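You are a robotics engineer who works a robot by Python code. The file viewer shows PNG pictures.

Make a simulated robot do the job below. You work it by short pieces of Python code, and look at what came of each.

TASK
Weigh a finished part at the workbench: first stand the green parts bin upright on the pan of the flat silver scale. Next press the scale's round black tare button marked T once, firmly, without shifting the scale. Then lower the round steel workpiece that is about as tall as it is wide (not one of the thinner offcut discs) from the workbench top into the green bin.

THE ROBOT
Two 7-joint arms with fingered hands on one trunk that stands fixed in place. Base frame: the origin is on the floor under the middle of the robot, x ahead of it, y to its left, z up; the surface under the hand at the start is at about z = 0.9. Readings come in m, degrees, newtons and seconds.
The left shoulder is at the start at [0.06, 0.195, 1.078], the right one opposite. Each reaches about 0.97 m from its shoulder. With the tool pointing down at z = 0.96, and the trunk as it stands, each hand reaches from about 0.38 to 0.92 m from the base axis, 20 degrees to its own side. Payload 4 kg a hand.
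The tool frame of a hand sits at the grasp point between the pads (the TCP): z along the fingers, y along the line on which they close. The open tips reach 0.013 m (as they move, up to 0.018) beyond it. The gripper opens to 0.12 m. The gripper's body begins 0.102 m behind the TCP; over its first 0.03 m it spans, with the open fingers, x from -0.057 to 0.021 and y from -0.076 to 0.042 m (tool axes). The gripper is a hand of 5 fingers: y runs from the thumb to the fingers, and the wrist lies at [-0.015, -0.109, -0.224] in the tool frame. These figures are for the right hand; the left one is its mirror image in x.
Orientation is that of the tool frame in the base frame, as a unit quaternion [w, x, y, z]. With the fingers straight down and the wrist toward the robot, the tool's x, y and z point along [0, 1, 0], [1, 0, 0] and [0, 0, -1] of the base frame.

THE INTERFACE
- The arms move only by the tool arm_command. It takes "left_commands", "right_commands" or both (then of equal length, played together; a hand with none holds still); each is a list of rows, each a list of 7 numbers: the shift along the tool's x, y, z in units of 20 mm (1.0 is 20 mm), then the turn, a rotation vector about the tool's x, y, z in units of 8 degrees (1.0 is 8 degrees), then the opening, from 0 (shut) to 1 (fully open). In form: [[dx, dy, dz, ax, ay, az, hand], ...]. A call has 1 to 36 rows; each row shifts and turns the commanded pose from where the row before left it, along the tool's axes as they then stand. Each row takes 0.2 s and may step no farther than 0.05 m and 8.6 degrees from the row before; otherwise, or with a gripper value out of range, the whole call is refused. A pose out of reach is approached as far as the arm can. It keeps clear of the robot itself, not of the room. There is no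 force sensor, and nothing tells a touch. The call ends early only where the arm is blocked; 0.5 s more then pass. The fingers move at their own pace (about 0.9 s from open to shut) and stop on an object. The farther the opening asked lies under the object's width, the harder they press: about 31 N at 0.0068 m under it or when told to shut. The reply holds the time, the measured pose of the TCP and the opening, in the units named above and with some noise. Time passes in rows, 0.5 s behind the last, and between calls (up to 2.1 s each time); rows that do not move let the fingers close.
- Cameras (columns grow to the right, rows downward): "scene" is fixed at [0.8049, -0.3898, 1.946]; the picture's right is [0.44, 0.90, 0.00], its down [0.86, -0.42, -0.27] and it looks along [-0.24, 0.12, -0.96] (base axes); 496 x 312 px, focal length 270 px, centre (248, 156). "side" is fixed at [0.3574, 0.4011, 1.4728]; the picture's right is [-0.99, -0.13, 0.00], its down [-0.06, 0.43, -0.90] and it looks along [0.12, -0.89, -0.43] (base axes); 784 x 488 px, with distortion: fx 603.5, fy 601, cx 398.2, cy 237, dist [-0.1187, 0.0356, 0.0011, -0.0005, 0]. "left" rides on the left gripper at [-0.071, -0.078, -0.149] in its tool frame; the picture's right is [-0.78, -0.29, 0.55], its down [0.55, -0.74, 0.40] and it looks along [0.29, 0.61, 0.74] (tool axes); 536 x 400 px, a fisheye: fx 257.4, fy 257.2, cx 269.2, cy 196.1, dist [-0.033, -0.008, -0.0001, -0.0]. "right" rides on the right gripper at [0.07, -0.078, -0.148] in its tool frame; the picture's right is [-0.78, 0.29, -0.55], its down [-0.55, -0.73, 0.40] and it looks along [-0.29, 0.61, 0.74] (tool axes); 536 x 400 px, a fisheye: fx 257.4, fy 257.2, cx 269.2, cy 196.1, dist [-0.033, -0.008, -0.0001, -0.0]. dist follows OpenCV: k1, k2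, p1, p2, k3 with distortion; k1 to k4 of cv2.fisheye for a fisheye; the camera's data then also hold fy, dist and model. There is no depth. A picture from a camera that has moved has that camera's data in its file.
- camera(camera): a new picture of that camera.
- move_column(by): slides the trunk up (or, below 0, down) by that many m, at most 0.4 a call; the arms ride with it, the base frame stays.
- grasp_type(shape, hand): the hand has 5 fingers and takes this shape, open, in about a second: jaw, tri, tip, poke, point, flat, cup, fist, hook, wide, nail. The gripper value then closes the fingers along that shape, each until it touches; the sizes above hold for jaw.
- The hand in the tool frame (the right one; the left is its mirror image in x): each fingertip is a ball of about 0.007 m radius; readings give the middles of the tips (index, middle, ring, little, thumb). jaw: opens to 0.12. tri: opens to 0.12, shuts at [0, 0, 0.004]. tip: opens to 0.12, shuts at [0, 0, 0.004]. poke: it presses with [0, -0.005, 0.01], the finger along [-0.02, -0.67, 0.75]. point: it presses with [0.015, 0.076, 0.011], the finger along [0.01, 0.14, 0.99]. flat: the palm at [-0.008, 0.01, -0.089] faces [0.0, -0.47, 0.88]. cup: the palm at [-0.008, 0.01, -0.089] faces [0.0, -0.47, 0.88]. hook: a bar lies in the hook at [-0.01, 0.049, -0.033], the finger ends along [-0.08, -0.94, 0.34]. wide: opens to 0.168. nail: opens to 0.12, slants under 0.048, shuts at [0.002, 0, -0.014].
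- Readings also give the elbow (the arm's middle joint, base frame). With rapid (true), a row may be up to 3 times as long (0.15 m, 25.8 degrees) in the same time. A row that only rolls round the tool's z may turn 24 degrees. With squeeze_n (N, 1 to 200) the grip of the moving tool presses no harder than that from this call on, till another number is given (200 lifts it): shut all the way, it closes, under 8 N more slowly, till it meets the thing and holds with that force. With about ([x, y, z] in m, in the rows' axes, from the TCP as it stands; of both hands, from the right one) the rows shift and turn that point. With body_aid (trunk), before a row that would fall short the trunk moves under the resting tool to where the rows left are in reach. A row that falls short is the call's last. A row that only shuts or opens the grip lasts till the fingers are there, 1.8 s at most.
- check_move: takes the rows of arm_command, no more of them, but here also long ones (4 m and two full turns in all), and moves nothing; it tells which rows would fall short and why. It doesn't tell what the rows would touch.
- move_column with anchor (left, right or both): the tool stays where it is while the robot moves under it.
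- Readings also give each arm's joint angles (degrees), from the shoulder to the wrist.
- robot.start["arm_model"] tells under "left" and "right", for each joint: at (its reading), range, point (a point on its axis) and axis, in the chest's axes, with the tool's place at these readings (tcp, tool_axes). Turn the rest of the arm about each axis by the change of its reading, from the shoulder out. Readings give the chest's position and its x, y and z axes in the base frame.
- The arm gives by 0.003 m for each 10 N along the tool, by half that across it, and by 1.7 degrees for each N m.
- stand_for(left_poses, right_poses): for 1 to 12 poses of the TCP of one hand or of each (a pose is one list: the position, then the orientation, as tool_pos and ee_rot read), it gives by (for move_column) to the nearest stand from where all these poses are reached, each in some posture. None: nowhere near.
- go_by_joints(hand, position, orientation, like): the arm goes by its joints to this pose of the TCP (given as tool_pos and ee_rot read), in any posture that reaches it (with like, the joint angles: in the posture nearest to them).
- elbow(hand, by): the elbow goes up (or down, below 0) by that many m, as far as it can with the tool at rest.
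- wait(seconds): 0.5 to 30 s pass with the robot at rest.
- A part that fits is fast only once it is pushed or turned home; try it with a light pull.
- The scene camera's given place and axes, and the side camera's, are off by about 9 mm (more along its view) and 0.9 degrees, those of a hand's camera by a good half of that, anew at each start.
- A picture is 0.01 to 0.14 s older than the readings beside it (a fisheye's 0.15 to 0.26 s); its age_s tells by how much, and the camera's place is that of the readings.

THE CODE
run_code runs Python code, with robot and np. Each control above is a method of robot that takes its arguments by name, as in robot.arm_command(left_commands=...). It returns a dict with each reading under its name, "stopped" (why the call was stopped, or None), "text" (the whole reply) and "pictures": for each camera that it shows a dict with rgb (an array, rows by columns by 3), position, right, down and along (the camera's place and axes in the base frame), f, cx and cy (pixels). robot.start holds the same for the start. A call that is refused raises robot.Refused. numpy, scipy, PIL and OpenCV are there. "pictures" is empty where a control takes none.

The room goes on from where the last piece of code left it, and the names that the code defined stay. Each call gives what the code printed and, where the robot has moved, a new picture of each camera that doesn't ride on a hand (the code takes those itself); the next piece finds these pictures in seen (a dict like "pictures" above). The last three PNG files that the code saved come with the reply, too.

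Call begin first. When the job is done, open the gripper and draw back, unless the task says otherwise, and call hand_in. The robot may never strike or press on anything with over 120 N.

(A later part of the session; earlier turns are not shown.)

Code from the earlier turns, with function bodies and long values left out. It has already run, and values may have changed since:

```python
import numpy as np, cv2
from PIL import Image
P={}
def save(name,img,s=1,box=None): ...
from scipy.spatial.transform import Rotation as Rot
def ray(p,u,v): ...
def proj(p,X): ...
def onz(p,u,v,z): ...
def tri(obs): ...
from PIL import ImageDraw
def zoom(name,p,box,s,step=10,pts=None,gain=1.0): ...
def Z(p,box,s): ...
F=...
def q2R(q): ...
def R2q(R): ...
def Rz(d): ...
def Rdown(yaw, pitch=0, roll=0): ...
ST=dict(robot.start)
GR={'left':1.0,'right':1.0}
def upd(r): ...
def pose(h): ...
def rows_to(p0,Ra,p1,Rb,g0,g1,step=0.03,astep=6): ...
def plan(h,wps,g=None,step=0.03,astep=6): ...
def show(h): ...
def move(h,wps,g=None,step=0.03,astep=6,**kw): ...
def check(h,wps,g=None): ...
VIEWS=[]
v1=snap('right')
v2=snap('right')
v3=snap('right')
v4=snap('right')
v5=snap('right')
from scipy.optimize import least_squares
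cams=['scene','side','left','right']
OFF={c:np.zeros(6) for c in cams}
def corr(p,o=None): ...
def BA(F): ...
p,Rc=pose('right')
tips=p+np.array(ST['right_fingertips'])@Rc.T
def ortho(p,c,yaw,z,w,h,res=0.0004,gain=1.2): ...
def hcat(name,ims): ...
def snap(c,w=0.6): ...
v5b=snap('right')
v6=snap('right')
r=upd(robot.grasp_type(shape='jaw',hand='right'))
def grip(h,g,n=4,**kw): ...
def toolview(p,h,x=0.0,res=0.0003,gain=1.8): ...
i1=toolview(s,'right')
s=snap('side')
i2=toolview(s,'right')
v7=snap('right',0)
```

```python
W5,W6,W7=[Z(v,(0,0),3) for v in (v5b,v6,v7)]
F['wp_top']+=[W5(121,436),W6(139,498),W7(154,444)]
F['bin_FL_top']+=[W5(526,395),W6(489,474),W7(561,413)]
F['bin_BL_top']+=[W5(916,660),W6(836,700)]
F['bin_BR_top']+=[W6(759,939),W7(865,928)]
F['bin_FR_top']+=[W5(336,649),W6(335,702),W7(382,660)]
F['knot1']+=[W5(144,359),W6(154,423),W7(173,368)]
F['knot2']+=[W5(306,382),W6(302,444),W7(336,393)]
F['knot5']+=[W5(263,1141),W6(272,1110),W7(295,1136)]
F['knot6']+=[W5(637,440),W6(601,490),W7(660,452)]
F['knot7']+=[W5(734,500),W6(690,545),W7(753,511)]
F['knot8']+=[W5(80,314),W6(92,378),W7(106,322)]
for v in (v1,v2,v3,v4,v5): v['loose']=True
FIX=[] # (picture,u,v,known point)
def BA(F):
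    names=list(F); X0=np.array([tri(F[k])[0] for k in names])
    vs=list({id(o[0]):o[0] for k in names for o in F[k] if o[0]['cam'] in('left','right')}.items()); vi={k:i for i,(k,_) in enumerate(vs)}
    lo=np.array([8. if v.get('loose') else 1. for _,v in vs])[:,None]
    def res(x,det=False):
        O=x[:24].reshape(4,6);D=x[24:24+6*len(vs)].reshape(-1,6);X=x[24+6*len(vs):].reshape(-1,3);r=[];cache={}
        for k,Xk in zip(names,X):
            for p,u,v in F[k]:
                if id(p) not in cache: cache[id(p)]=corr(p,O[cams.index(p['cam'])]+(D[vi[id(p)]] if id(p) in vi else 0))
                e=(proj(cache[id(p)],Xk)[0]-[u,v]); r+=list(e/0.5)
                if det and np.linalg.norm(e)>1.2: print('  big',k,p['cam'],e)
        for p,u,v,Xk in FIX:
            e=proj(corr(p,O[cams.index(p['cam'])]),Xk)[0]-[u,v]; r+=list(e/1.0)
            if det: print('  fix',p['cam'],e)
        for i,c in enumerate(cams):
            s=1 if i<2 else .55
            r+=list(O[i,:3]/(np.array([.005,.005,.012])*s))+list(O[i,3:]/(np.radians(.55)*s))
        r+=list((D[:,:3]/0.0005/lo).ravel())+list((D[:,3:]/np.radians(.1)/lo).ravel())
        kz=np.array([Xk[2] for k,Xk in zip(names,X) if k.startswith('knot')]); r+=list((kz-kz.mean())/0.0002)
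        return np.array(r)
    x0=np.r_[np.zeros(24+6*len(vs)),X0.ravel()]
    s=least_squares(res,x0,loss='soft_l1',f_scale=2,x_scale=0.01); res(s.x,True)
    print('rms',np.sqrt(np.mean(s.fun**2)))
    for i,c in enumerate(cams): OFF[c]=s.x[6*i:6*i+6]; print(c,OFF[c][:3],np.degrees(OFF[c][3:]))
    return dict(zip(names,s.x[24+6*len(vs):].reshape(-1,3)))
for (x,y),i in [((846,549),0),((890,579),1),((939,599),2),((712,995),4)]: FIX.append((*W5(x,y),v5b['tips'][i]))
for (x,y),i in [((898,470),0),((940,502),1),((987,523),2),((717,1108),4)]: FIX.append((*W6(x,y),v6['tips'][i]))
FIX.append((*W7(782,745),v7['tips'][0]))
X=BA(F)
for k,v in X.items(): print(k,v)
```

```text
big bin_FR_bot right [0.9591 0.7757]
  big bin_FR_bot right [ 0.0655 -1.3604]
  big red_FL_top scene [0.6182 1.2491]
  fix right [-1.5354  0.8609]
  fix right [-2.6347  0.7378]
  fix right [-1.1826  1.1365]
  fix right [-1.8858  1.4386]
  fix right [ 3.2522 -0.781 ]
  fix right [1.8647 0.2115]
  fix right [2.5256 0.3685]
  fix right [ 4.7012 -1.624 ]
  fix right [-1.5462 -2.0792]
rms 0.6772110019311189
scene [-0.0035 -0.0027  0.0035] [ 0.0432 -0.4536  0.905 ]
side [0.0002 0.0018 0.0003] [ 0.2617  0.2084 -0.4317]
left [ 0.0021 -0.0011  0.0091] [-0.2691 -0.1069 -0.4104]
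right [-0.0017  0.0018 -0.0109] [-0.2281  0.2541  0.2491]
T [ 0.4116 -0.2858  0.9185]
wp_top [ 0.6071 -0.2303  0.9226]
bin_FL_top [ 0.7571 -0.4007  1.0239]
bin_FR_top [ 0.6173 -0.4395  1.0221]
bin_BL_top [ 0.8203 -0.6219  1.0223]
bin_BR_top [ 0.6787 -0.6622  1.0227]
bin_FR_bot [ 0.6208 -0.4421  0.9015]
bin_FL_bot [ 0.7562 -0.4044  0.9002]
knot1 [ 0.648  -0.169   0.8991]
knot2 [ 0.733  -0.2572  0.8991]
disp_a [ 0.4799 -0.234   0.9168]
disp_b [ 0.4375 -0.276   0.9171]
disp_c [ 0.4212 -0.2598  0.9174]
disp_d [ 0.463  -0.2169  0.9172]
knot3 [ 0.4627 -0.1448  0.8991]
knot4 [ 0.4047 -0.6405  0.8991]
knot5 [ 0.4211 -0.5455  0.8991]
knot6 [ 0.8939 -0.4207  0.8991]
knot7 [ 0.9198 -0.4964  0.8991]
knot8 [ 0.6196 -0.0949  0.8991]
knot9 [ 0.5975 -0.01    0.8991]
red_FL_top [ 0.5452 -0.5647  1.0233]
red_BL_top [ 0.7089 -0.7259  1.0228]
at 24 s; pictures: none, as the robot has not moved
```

```python
grip('right',0.4,2)
G=np.array([0.6506,-0.5544,0.955]); RG=Rdown(15.7,-10); print(RG)
move('right',[((G[0],G[1],1.10),RG),((G[0],G[1],1.045),RG)],step=0.02,astep=4)
v8=snap('right'); s=snap('side',0)
rim=[X[k] for k in ('bin_FL_top','bin_FR_top','bin_BL_top','bin_BR_top')]+[[G[0],G[1],1.023]]
zoom('v0.png',corr(v8),(0,0,536,400),2,20,gain=1.4,pts=list(v8['tips'])+rim)
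zoom('a.png',corr(s),(200,100,440,330),4,10,gain=1.8,pts=list(v8['tips'])+rim)
```

```text
right pos [ 0.6437 -0.5477  1.1498] ypr [15.5  0.   0. ] w 0.0486 elb [0.3014, -0.3246, 1.3732] j [4.1, 39.8, -49.7, 46.5, 46.6, 70.6, -61.4] t 27.6
[[0.0066, 0.0307, 0.0051], [-0.0111, 0.0309, 0.0051], [-0.0278, 0.0325, 0.0003], [-0.0416, 0.0333, -0.0147], [-0.0006, -0.0323, 0.0041]]
[[-0.2706  0.9481  0.1672]
 [ 0.9627  0.2665  0.047 ]
 [ 0.      0.1736 -0.9848]]
right pos [ 0.6513 -0.5563  1.0461] ypr [15.8 -9.8 -0.2] w 0.0486 elb [0.2958, -0.3491, 1.3656] j [11.3, 39.1, -40.7, 61.2, 58.9, 56.2, -81.8] t 29.3
at 30 s; pictures: scene, side, v0.png, a.png
```

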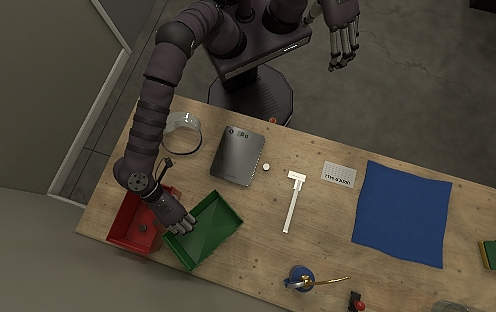

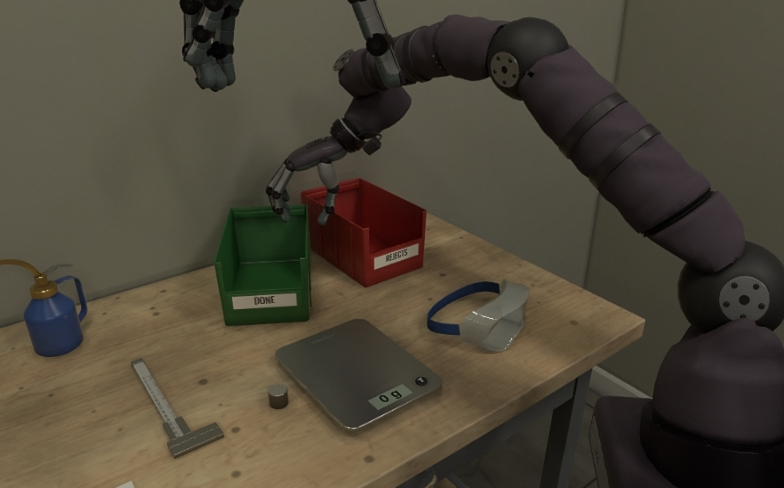

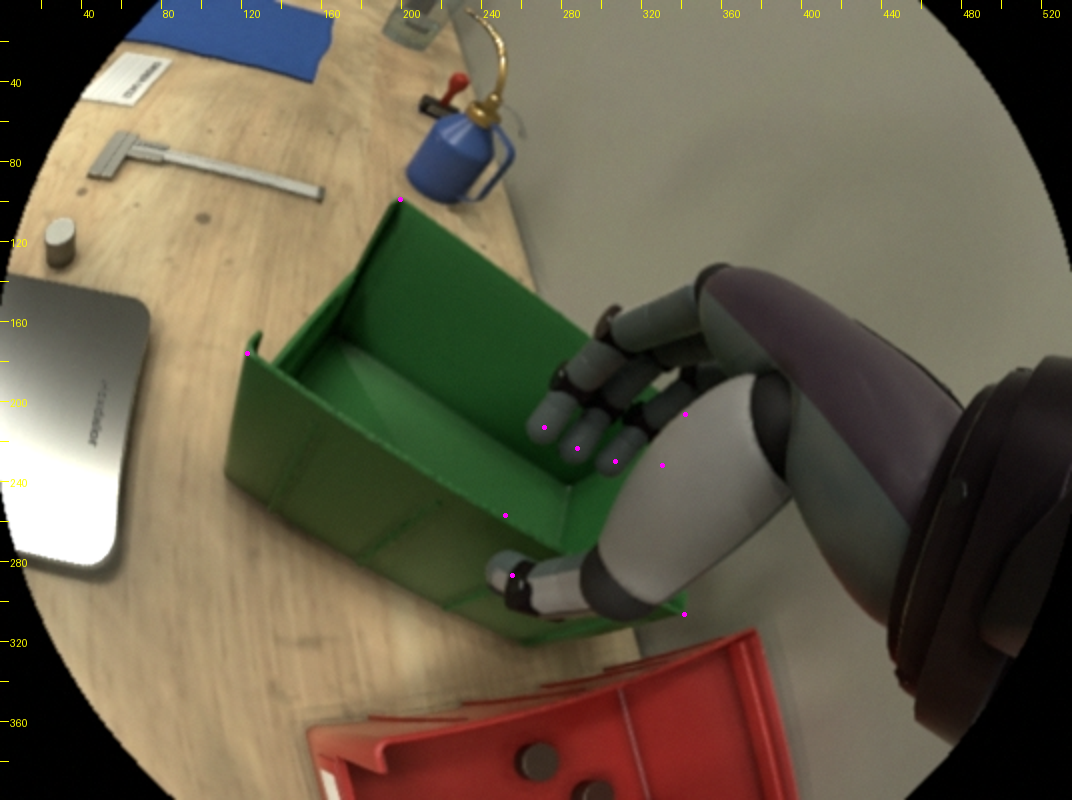

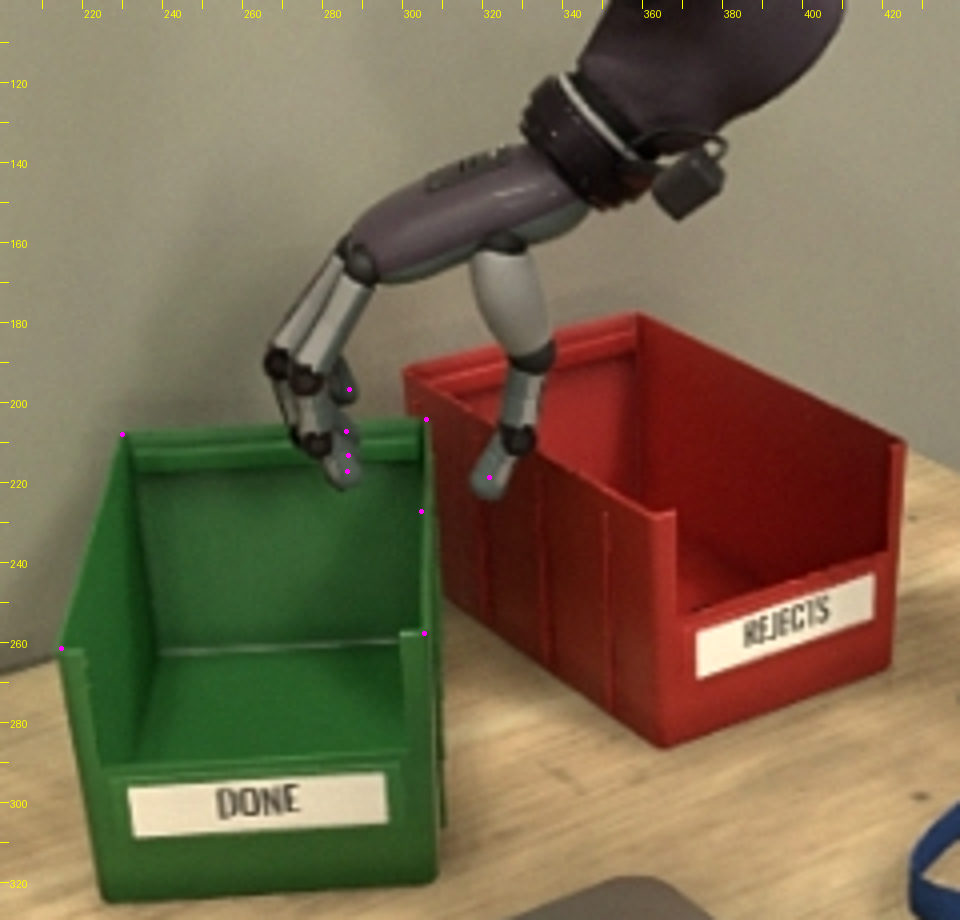

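```python
grip('right',0.33,1)
G=np.array([0.6494,-0.5547,0.957])
move('right',[(G,RG)],step=0.012)
v9=snap('right'); s=snap('side',0)
zoom('v0.png',corr(v9),(0,0,536,400),2,20,gain=1.4,pts=list(v9['tips'])+rim)
zoom('a.png',corr(s),(200,100,440,330),4,10,gain=1.8,pts=list(v9['tips'])+rim)
```

```text
right pos [ 0.6513 -0.5561  1.0462] ypr [15.8 -9.8 -0.2] w 0.0376 elb [0.2958, -0.3491, 1.3656] j [11.2, 39.1, -40.7, 61.3, 58.9, 56.2, -81.8] t 30.8
[[0.0067, 0.0264, 0.0051], [-0.011, 0.0272, 0.0048], [-0.0276, 0.0278, 0.0004], [-0.0418, 0.0301, -0.0149], [-0.0002, -0.0266, 0.0042]]
right pos [ 0.6478 -0.5541  0.9558] ypr [ 15.6 -10.1   0.3] w 0.0378 elb [0.3118, -0.3686, 1.3304] j [16.7, 44.7, -36.4, 63.9, 65.6, 51.8, -91.7] t 32.9
at 34 s; pictures: scene, side, v0.png, a.png
```

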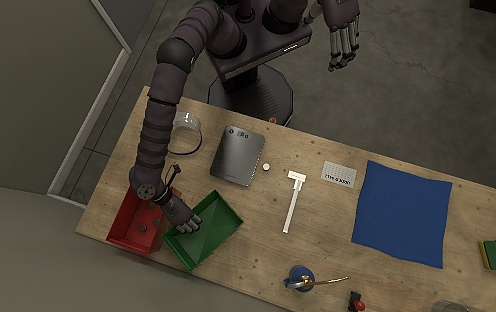

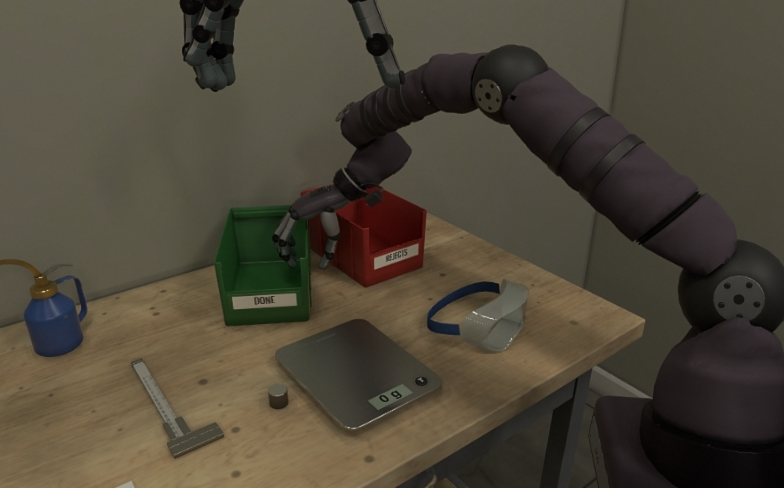

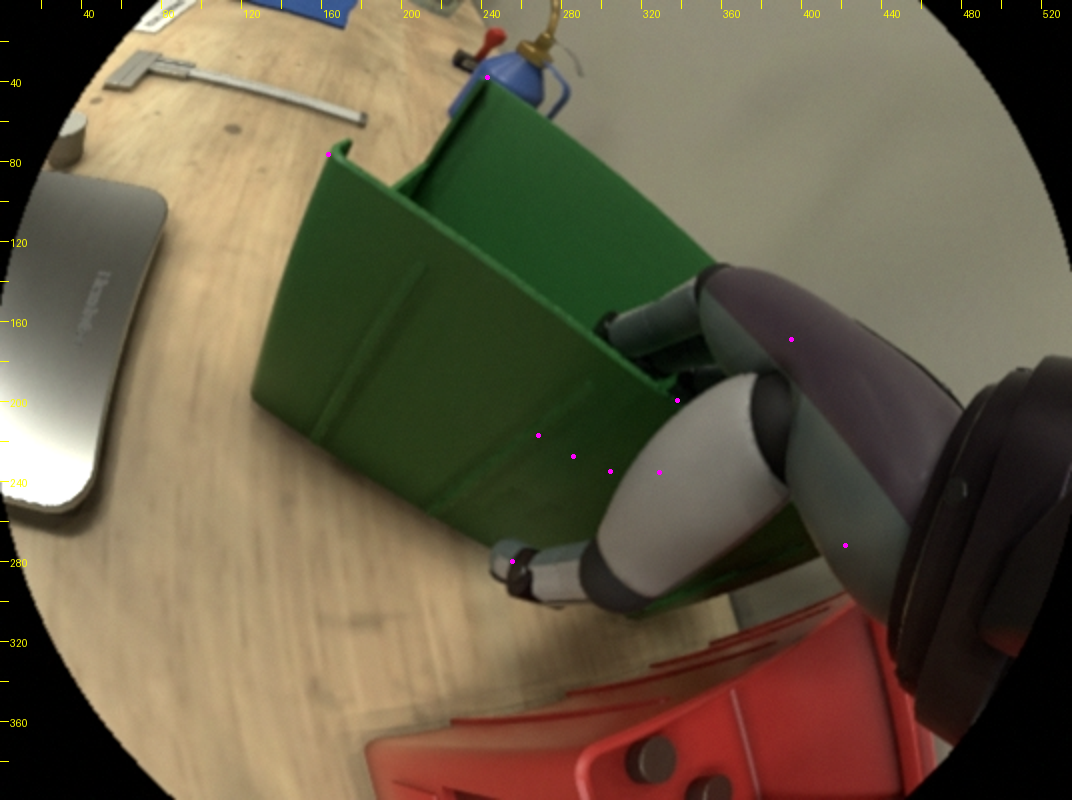

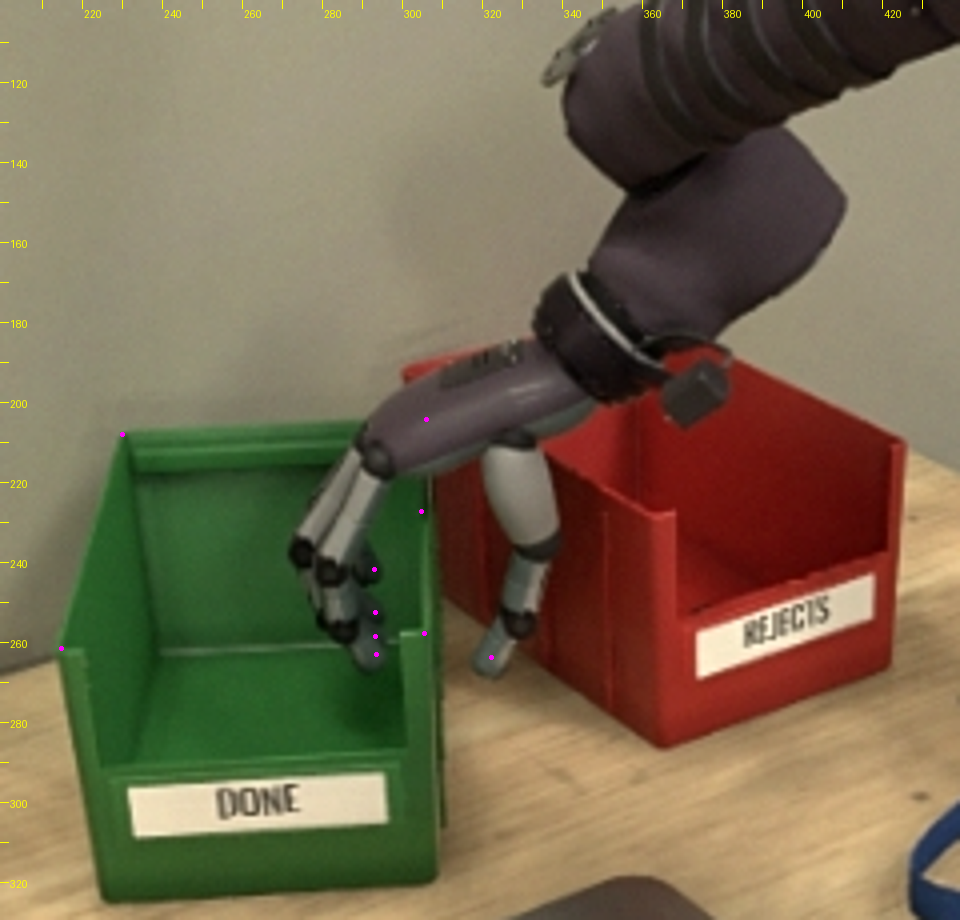

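```python
rows=[[0,0,0,0,0,0,g] for g in (0.25,0.18,0.12,0.07,0.03,0,0,0)]
r=upd(robot.arm_command(right_commands=rows)); GR['right']=0.0; print(r['stopped']); show('right'); print(ST['right_fingertips'])
v10=snap('right'); s=snap('side',0)
zoom('v0.png',corr(v10),(0,0,536,400),2,20,gain=1.4,pts=list(v10['tips'])+rim)
zoom('a.png',corr(s),(200,100,440,330),4,10,gain=1.8,pts=list(v10['tips'])+rim)
```

```text
None
right pos [ 0.6477 -0.5541  0.9555] ypr [ 15.7 -10.1   0.3] w 0.0046 elb [0.3099, -0.3678, 1.3291] j [16.8, 44.9, -36.4, 63.7, 65.6, 51.9, -91.6] t 36.1
[[0.0011, 0.0082, 0.0035], [-0.0113, 0.0079, 0.003], [-0.0273, 0.007, 0.0002], [-0.042, 0.0104, -0.0165], [-0.0013, -0.0029, 0.0007]]
at 37 s; pictures: scene, side, v0.png, a.png
```

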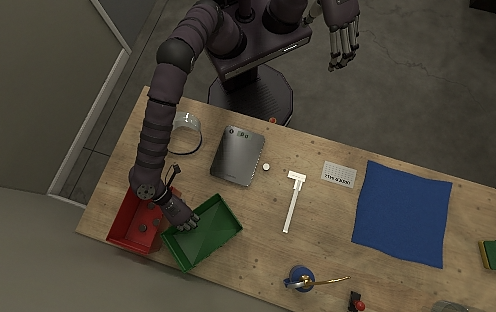

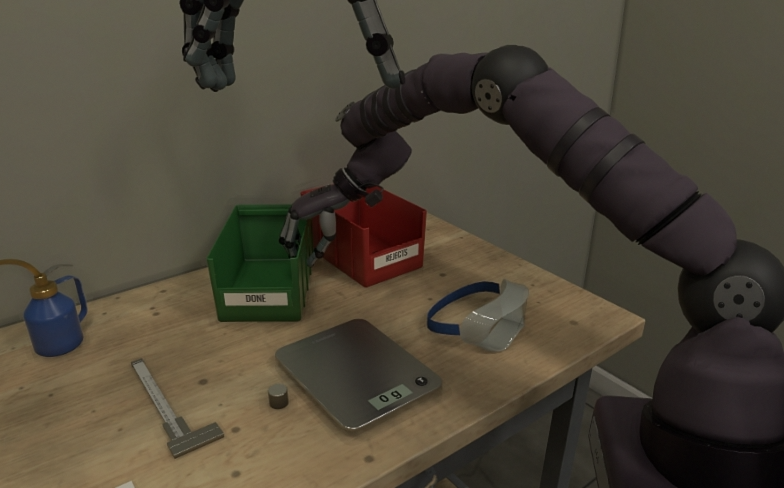

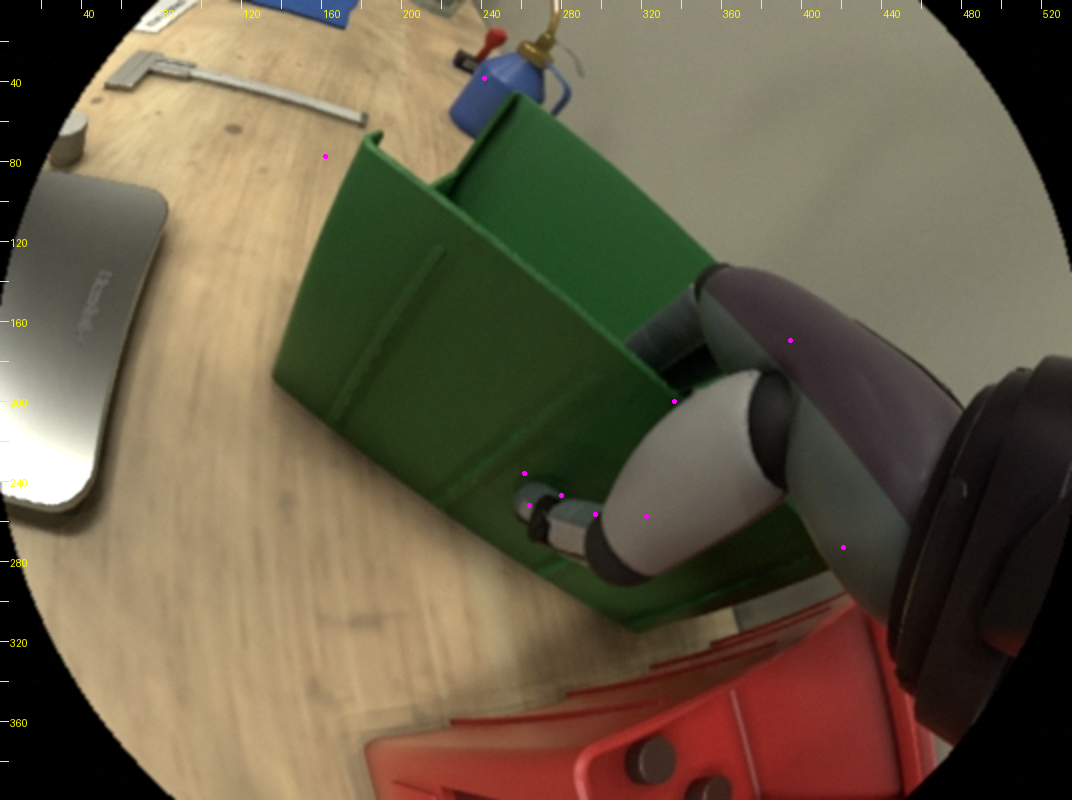

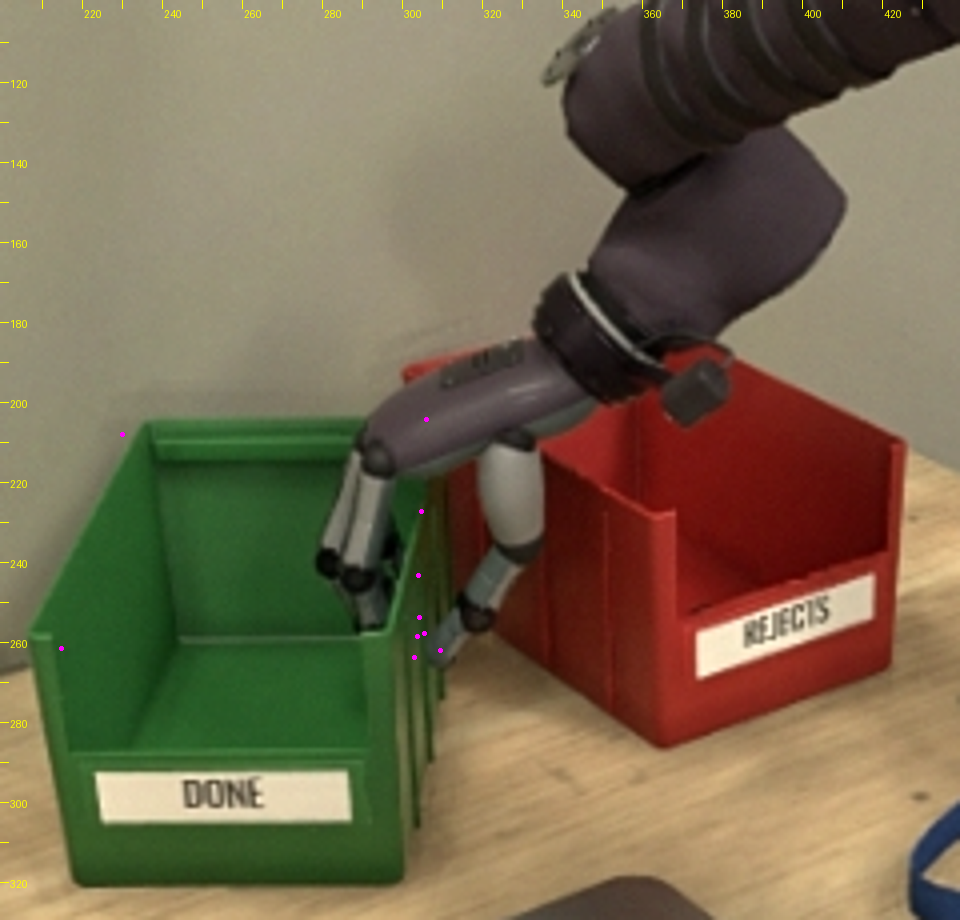

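```python
p,Rc=pose('right')
move('right',[(p+[0,0,0.03],Rc)],step=0.005)
v11=snap('right'); s11=snap('side',0); c11=snap('scene',0); print(ST['right_fingertips'])
zoom('v0.png',corr(v11),(0,0,536,400),2,20,gain=1.4)
zoom('a.png',corr(s11),(190,100,430,340),4,10,gain=1.8)
zoom('b.png',corr(c11),(130,170,270,290),7,10,gain=1.5)
```

```text
right pos [ 0.6489 -0.5535  0.9851] ypr [15.8 -9.8  0.2] w 0.0017 elb [0.3052, -0.3596, 1.3454] j [14.7, 42.5, -37.6, 63.6, 62.7, 52.8, -88.1] t 39.6
[[0.0054, 0.0092, 0.0043], [-0.0113, 0.0071, 0.0033], [-0.0264, 0.0058, 0.0001], [-0.0423, 0.0069, -0.0157], [0.002, -0.003, 0.0019]]
at 40 s; pictures: scene, side, v0.png, a.png, b.png
```

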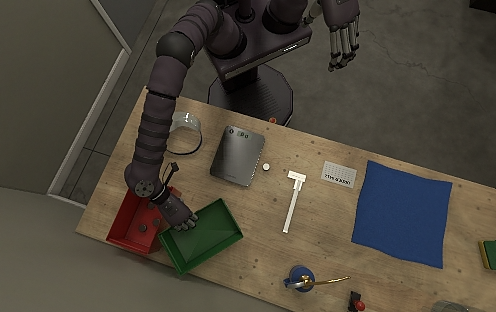

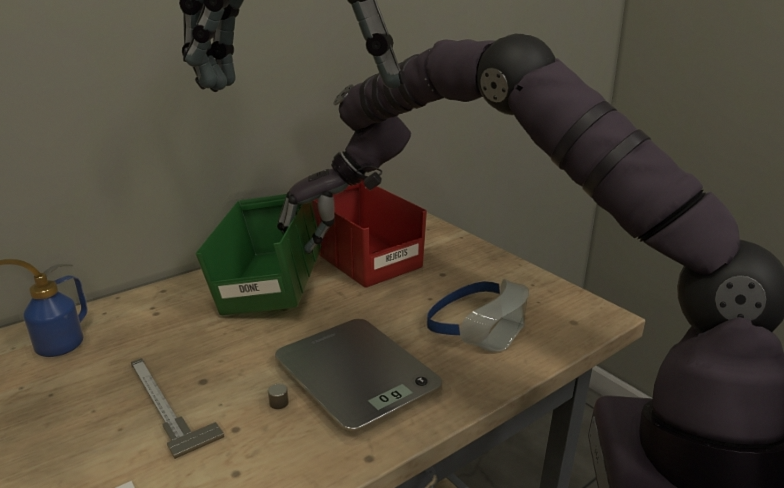

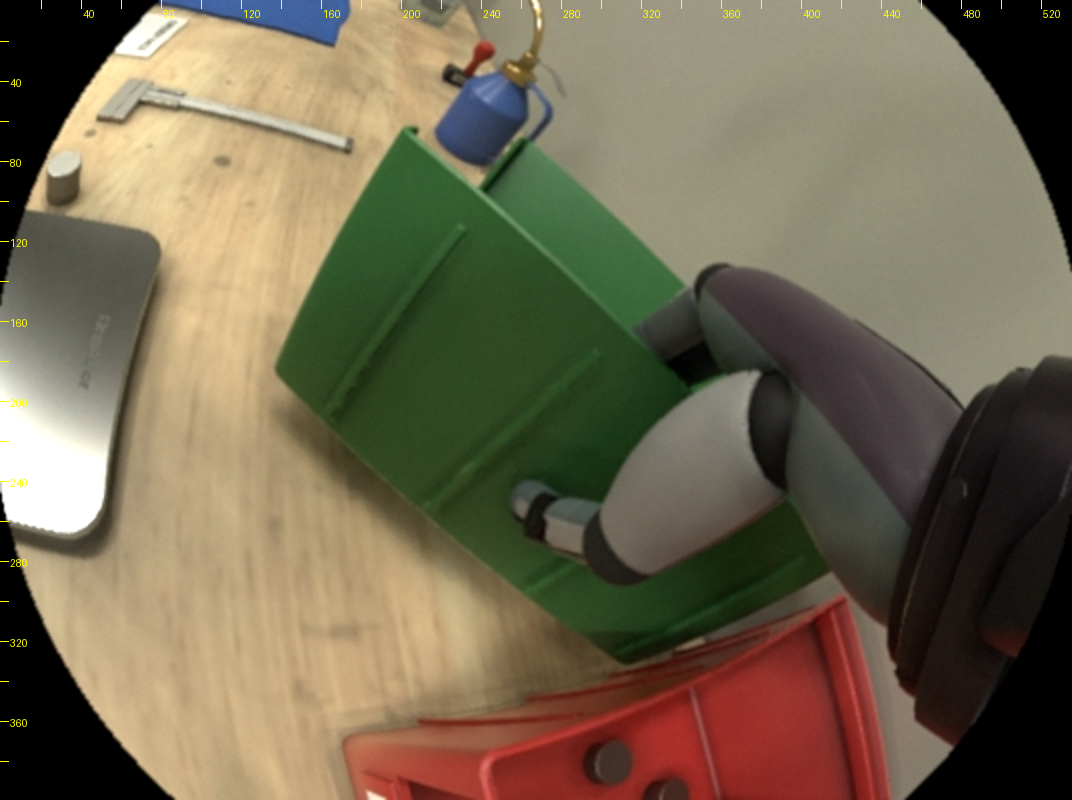

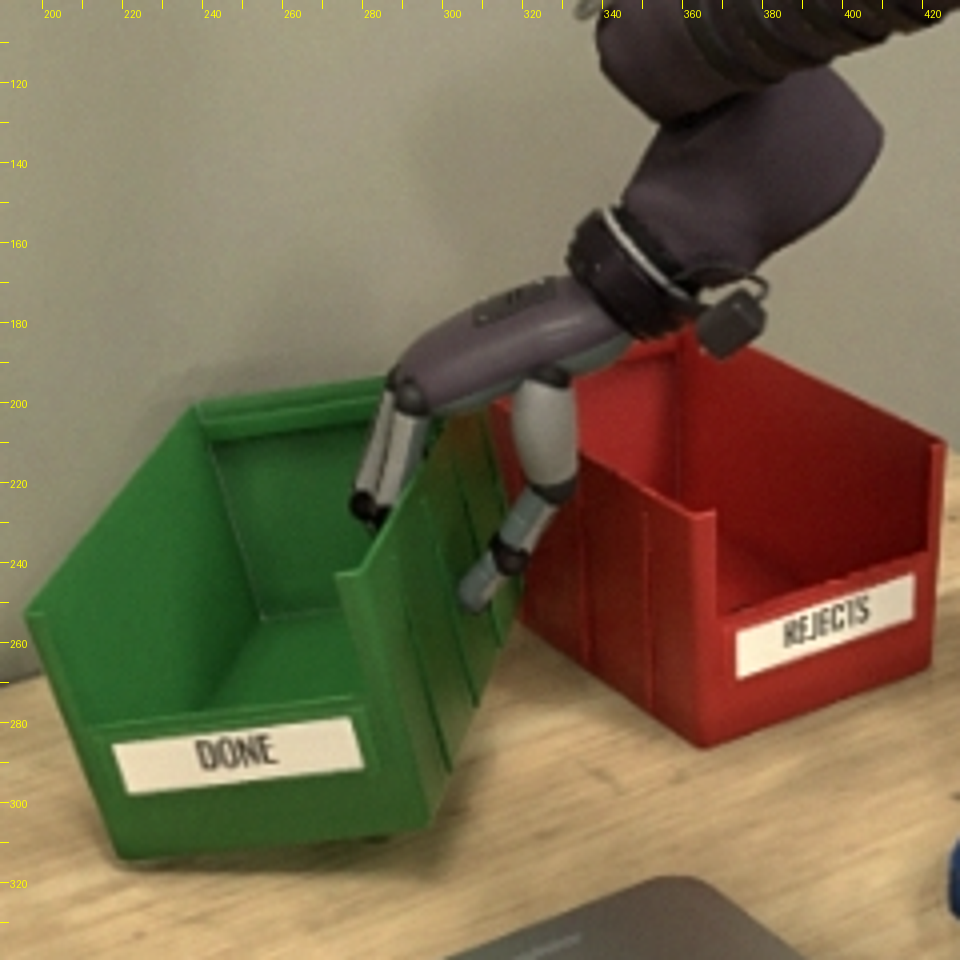

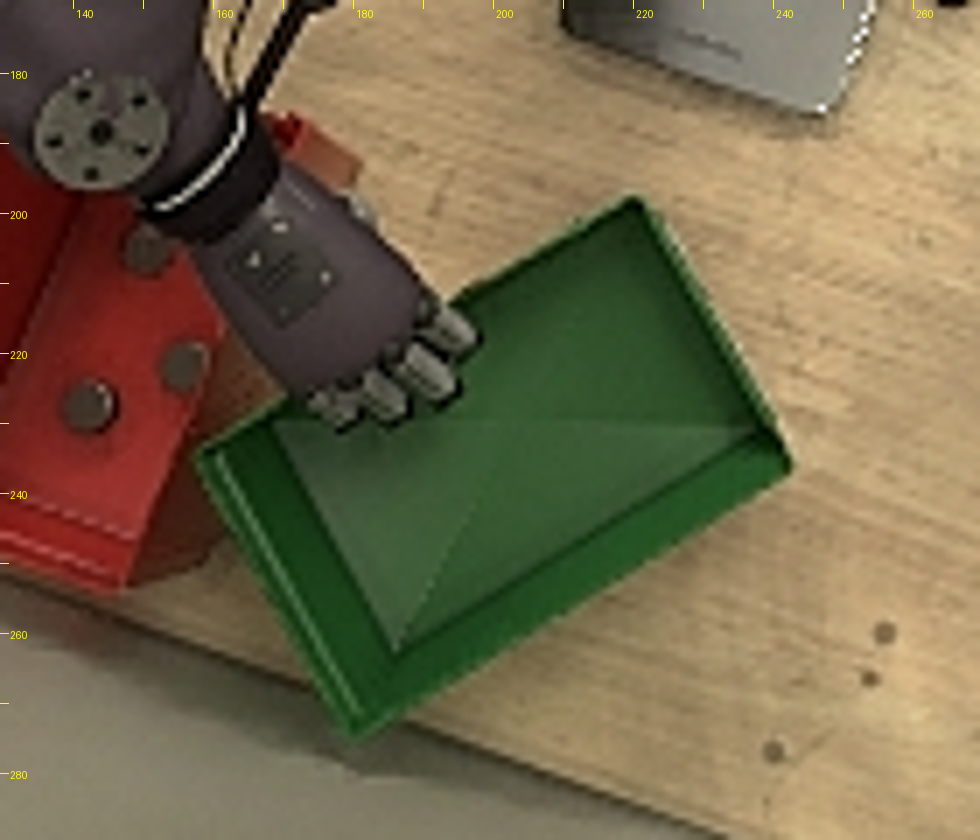

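```python
BL,BW,BH=0.231,0.146,0.123
# bin frame: x to back, y to left, origin bottom centre
BM={'FLt':[-BL/2,BW/2,BH],'FRt':[-BL/2,-BW/2,BH],'BLt':[BL/2,BW/2,BH],'BRt':[BL/2,-BW/2,BH],
    'FLb':[-BL/2+.002,BW/2-.002,0],'FRb':[-BL/2+.002,-BW/2+.002,0],'BLb':[BL/2-.002,BW/2-.002,0],'BRb':[BL/2-.002,-BW/2+.002,0]}
BM={k:np.array(v) for k,v in BM.items()}
def fitbin(obs,x0):
    def res(x):
        Rb=Rot.from_euler('ZYX',x[3:],degrees=True).as_matrix()
        return np.concatenate([proj(corr(p),x[:3]+Rb@BM[k])[0]-[u,v] for k,(p,u,v) in obs])
    s=least_squares(res,x0,loss='soft_l1',x_scale=[.01]*3+[1]*3); print('bin',s.x,'res',s.fun.round(1))
    Rb=Rot.from_euler('ZYX',s.x[3:],degrees=True).as_matrix()
    return s.x[:3],Rb
def ab(Pw):
    d=np.atleast_2d(Pw)-[0.52,-0.31,0]; return (d@Rz(-45))
a=Z(s11,(190,100),4);b=Z(c11,(130,170),7);c=Z(v11,(0,0),2)
pb,Rb=fitbin([('FLt',a(25,611)),('FRt',a(360,573)),('BLt',a(193,403)),('FLb',a(118,858)),('FRb',a(432,826)),
 ('FLt',b(795,466)),('FRt',b(634,196)),('BLt',b(356,742)),('BRt',b(195,457)),
 ('FRt',c(403,128)),('FRb',c(275,371)),('BRb',c(627,665))],[.72,-.54,.92,-85,0,0])
for k in BM: print(k,pb+Rb@BM[k],ab(pb+Rb@BM[k]))
print(ab(X['red_FL_top']),ab(X['red_BL_top']))
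p,Rc=pose('right'); Tb=(Rc.T@(pb-p),Rc.T@Rb); print(Tb)
```

```text
bin [  0.7154  -0.5444   0.9183 -85.9711   0.0448 -10.0678] res [-0.3 -0.   0.  -1.4 -0.1  0.1 -0.5  0.3 -0.8 -0.2 -0.3  0.3  0.3 -0.1
 -0.7  0.1 -0.2  0.1 -0.2  0.5 -3.2 -0.1  0.5  0.1]
FLt [ 0.8004 -0.4227  1.0267] [[0.278  0.1186 1.0267]]
FRt [ 0.657  -0.4328  1.0523] [[0.1837 0.0101 1.0523]]
BLt [ 0.8167 -0.6531  1.0266] [[ 0.4524 -0.0328  1.0266]]
BRt [ 0.6733 -0.6632  1.0521] [[ 0.3581 -0.1414  1.0521]]
FLb [ 0.7771 -0.4262  0.906 ] [[0.264  0.0997 0.906 ]]
FRb [ 0.6377 -0.4361  0.9308] [[ 0.1723 -0.0059  0.9308]]
BLb [ 0.7931 -0.6527  0.9058] [[ 0.4354 -0.0492  0.9058]]
BRb [ 0.6536 -0.6625  0.9306] [[ 0.3437 -0.1548  0.9306]]
[[ 0.1979 -0.1623  1.0233]] [[ 0.4276 -0.1605  1.0228]]
(array([-0.0095,  0.0543,  0.077 ]), array([[-0.9788, -0.202 , -0.0332],
       [-0.2013,  0.9202,  0.3356],
       [-0.0373,  0.3352, -0.9414]]))
at 40 s; pictures: none, as the robot has not moved
```

```python
def fromab(a,b,z): return np.array([0.52,-0.31,0])+Rz(-45)@np.array([a,b,z])
def hand_for(pb_,yaw,pit=0,rol=0):
    Rb_=Rot.from_euler('ZYX',[yaw,pit,rol],degrees=True).as_matrix()
    Rh=Rb_@Tb[1].T; return np.array(pb_)-Rh@Tb[0],Rh
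print(ab(pb))
w1=hand_for(fromab(0.285,-0.005,0.94),-80,0,-9)
w2=hand_for(fromab(0.25,0.005,0.97),-68,0,0)
check('right',[w1,w2,hand_for(fromab(0.04,-0.003,0.97),-45),hand_for(fromab(0.04,-0.003,0.918),-45)])
move('right',[w1,w2],step=0.008,astep=2)
v12=snap('right'); s12=snap('side',0); c12=snap('scene',0); print(ST['right_fingertips'])
def binpts():
    p,Rc=pose('right'); return [p+Rc@(Tb[0]+Tb[1]@v) for v in BM.values()]
zoom('v0.png',corr(v12),(0,0,536,400),2,20,gain=1.4,pts=binpts())
zoom('a.png',corr(s12),(180,90,420,330),4,10,gain=1.8,pts=binpts())
zoom('b.png',corr(c12),(140,160,280,280),7,10,gain=1.5,pts=binpts())
```

```text
[[ 0.3039 -0.0276  0.9183]]
every row is in reach
right fingertips at the last pose, as now bent (base frame): [[0.496, -0.387, 0.971], [0.508, -0.397, 0.971], [0.52, -0.409, 0.974], [0.531, -0.42, 0.991], [0.492, -0.398, 0.968]]
right pos [ 0.6295 -0.5144  1.026 ] ypr [ 34.1 -20.1  -2.3] w 0.0024 elb [0.2801, -0.3744, 1.3607] j [19.3, 37.3, -32.3, 66.3, 67.5, 67.2, -106.5] t 43.1
[[0.0052, 0.0091, 0.0038], [-0.0113, 0.0071, 0.0033], [-0.0271, 0.0065, 0.0], [-0.0423, 0.0084, -0.0149], [0.0004, -0.0044, 0.0013]]
at 44 s; pictures: scene, side, v0.png, a.png, b.png
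```

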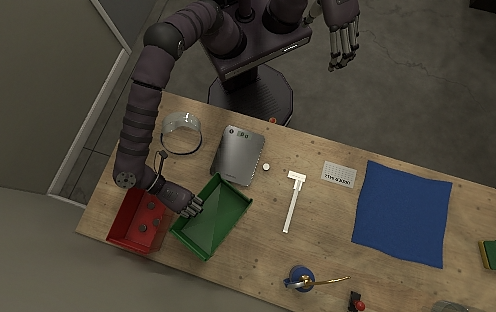

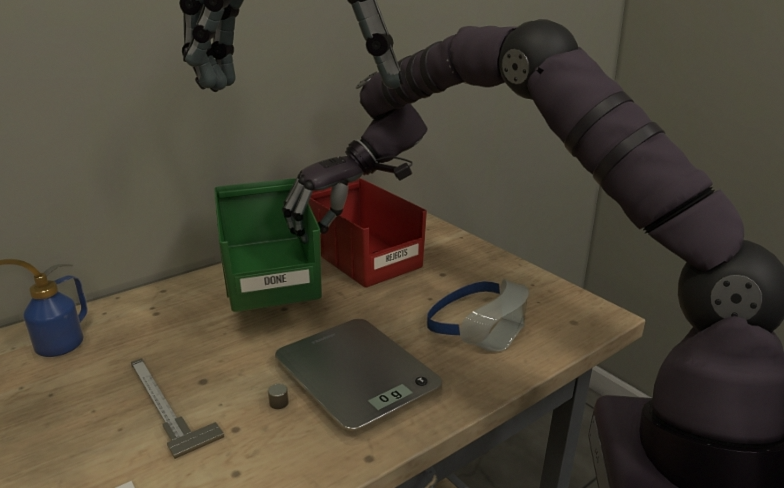

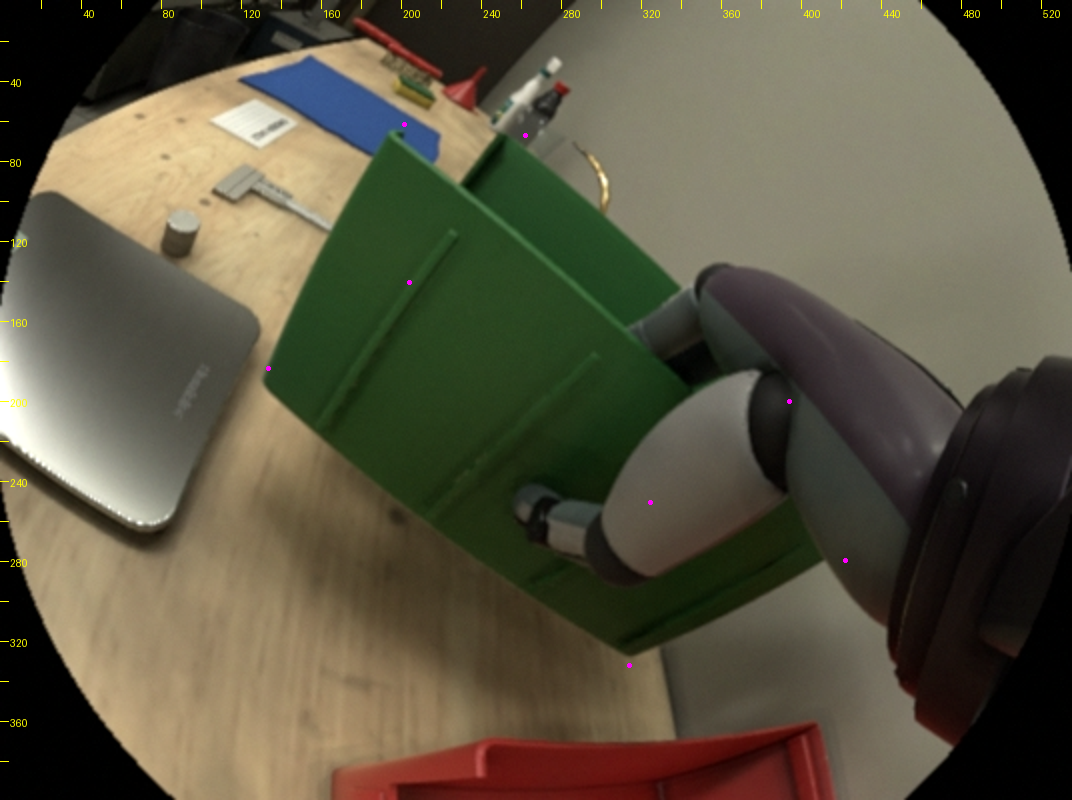

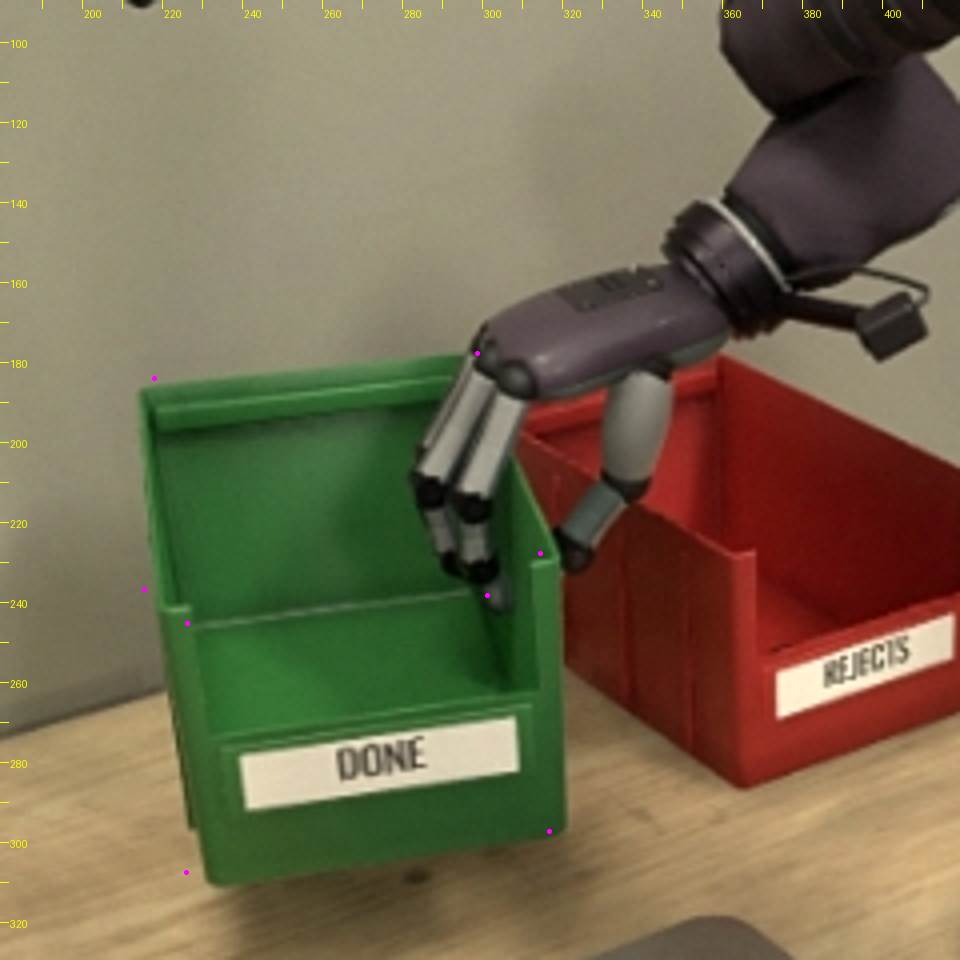

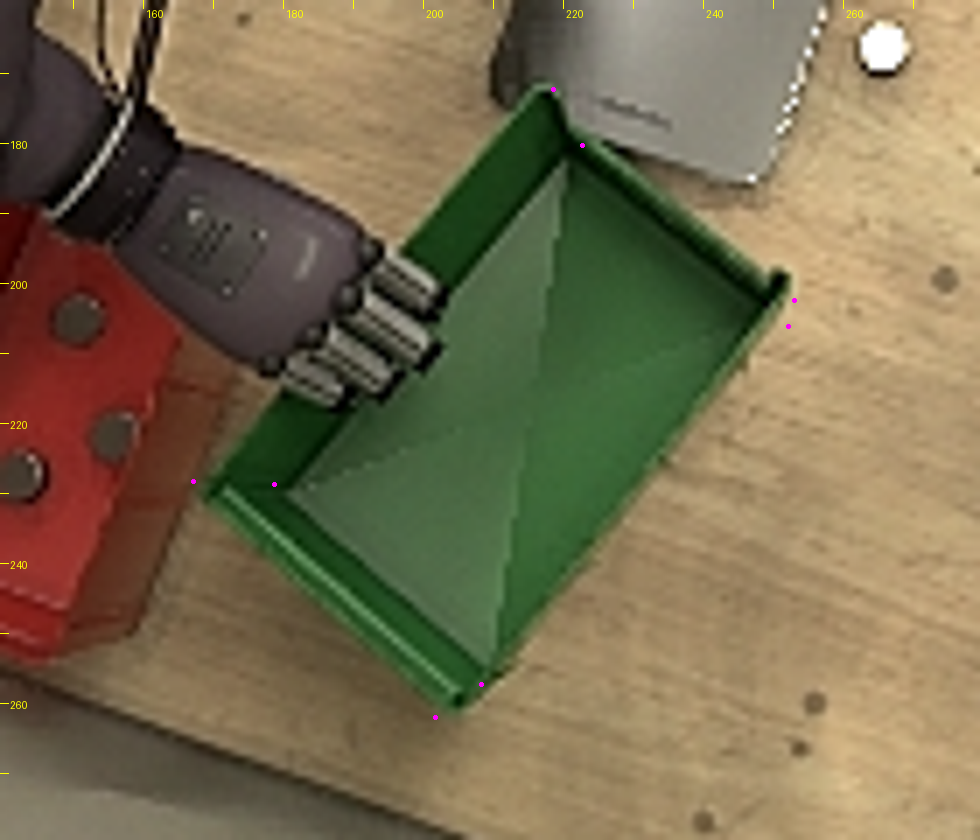

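```python
a=Z(s12,(180,90),4);b=Z(c12,(140,160),7);c=Z(v12,(0,0),2)
pb,Rb=fitbin([('FLt',a(160,607)),('FRt',a(559,559)),('BLt',a(137,391)),('FLb',a(209,885)),('FRb',a(567,831)),
 ('FLt',b(793,280)),('FRt',b(539,82)),('BLt',b(457,717)),('BRt',b(201,493)),
 ('FRt',c(391,132)),('FLt',c(503,131)),('FRb',c(263,381)),('BRb',c(632,657))],[.72,-.5,.97,-68,0,0])
p,Rc=pose('right'); Tb=(Rc.T@(pb-p),Rc.T@Rb); print(Tb)
print('disp',[ab(X[k]) for k in ('disp_a','disp_b','disp_c','disp_d','T','wp_top')])
w1=hand_for(fromab(0.14,0.0,0.97),-52); w2=hand_for(fromab(0.043,-0.005,0.953),-45)
move('right',[w1,w2],step=0.012,astep=2)
v13=snap('right'); s13=snap('side',0); c13=snap('scene',0); print(ST['right_fingertips'])
zoom('v0.png',corr(v13),(0,0,536,400),2,20,gain=1.4,pts=binpts())
zoom('a.png',corr(s13),(230,200,470,440),4,10,gain=1.8,pts=binpts())
zoom('b.png',corr(c13),(160,100,300,220),7,10,gain=1.5,pts=binpts())
```

```text
bin [  0.6988  -0.4786   0.97   -64.5116  -0.5983  -0.1561] res [ 0.9  0.  -0.4 -0.3  0.2 -0.5 -0.5  0.6 -0.1  0.4  0.3 -0.4  0.7  0.1
  0.8 -0.6  0.7  0.1  0.3  0.   2.   0.1 -1.7  0.4  0.2  0. ]
(array([-0.0068,  0.0537,  0.0789]), array([[-0.9896, -0.1422, -0.023 ],
       [-0.1414,  0.9278,  0.3451],
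       [-0.0278,  0.3448, -0.9383]]))
disp [array([[-0.0821,  0.0254,  0.9168]]), array([[-0.0824, -0.0343,  0.9171]]), array([[-0.1054, -0.0344,  0.9174]]), array([[-0.1061,  0.0255,  0.9172]]), array([[-0.0938, -0.0595,  0.9185]]), array([[0.0052, 0.1179, 0.9226]])]
right pos [ 0.4954 -0.4023  1.0084] ypr [ 53.7 -20.1  -1.5] w 0.0026 elb [0.2146, -0.3588, 1.4231] j [14.8, 22.5, -30.5, 96.2, 58.0, 71.1, -127.0] t 47.7
[[0.0052, 0.0091, 0.0038], [-0.0113, 0.0071, 0.0033], [-0.0281, 0.0056, 0.0008], [-0.0411, 0.0104, -0.0153], [0.0004, -0.0044, 0.0013]]
at 48 s; pictures: scene, side, v0.png, a.png, b.png
```

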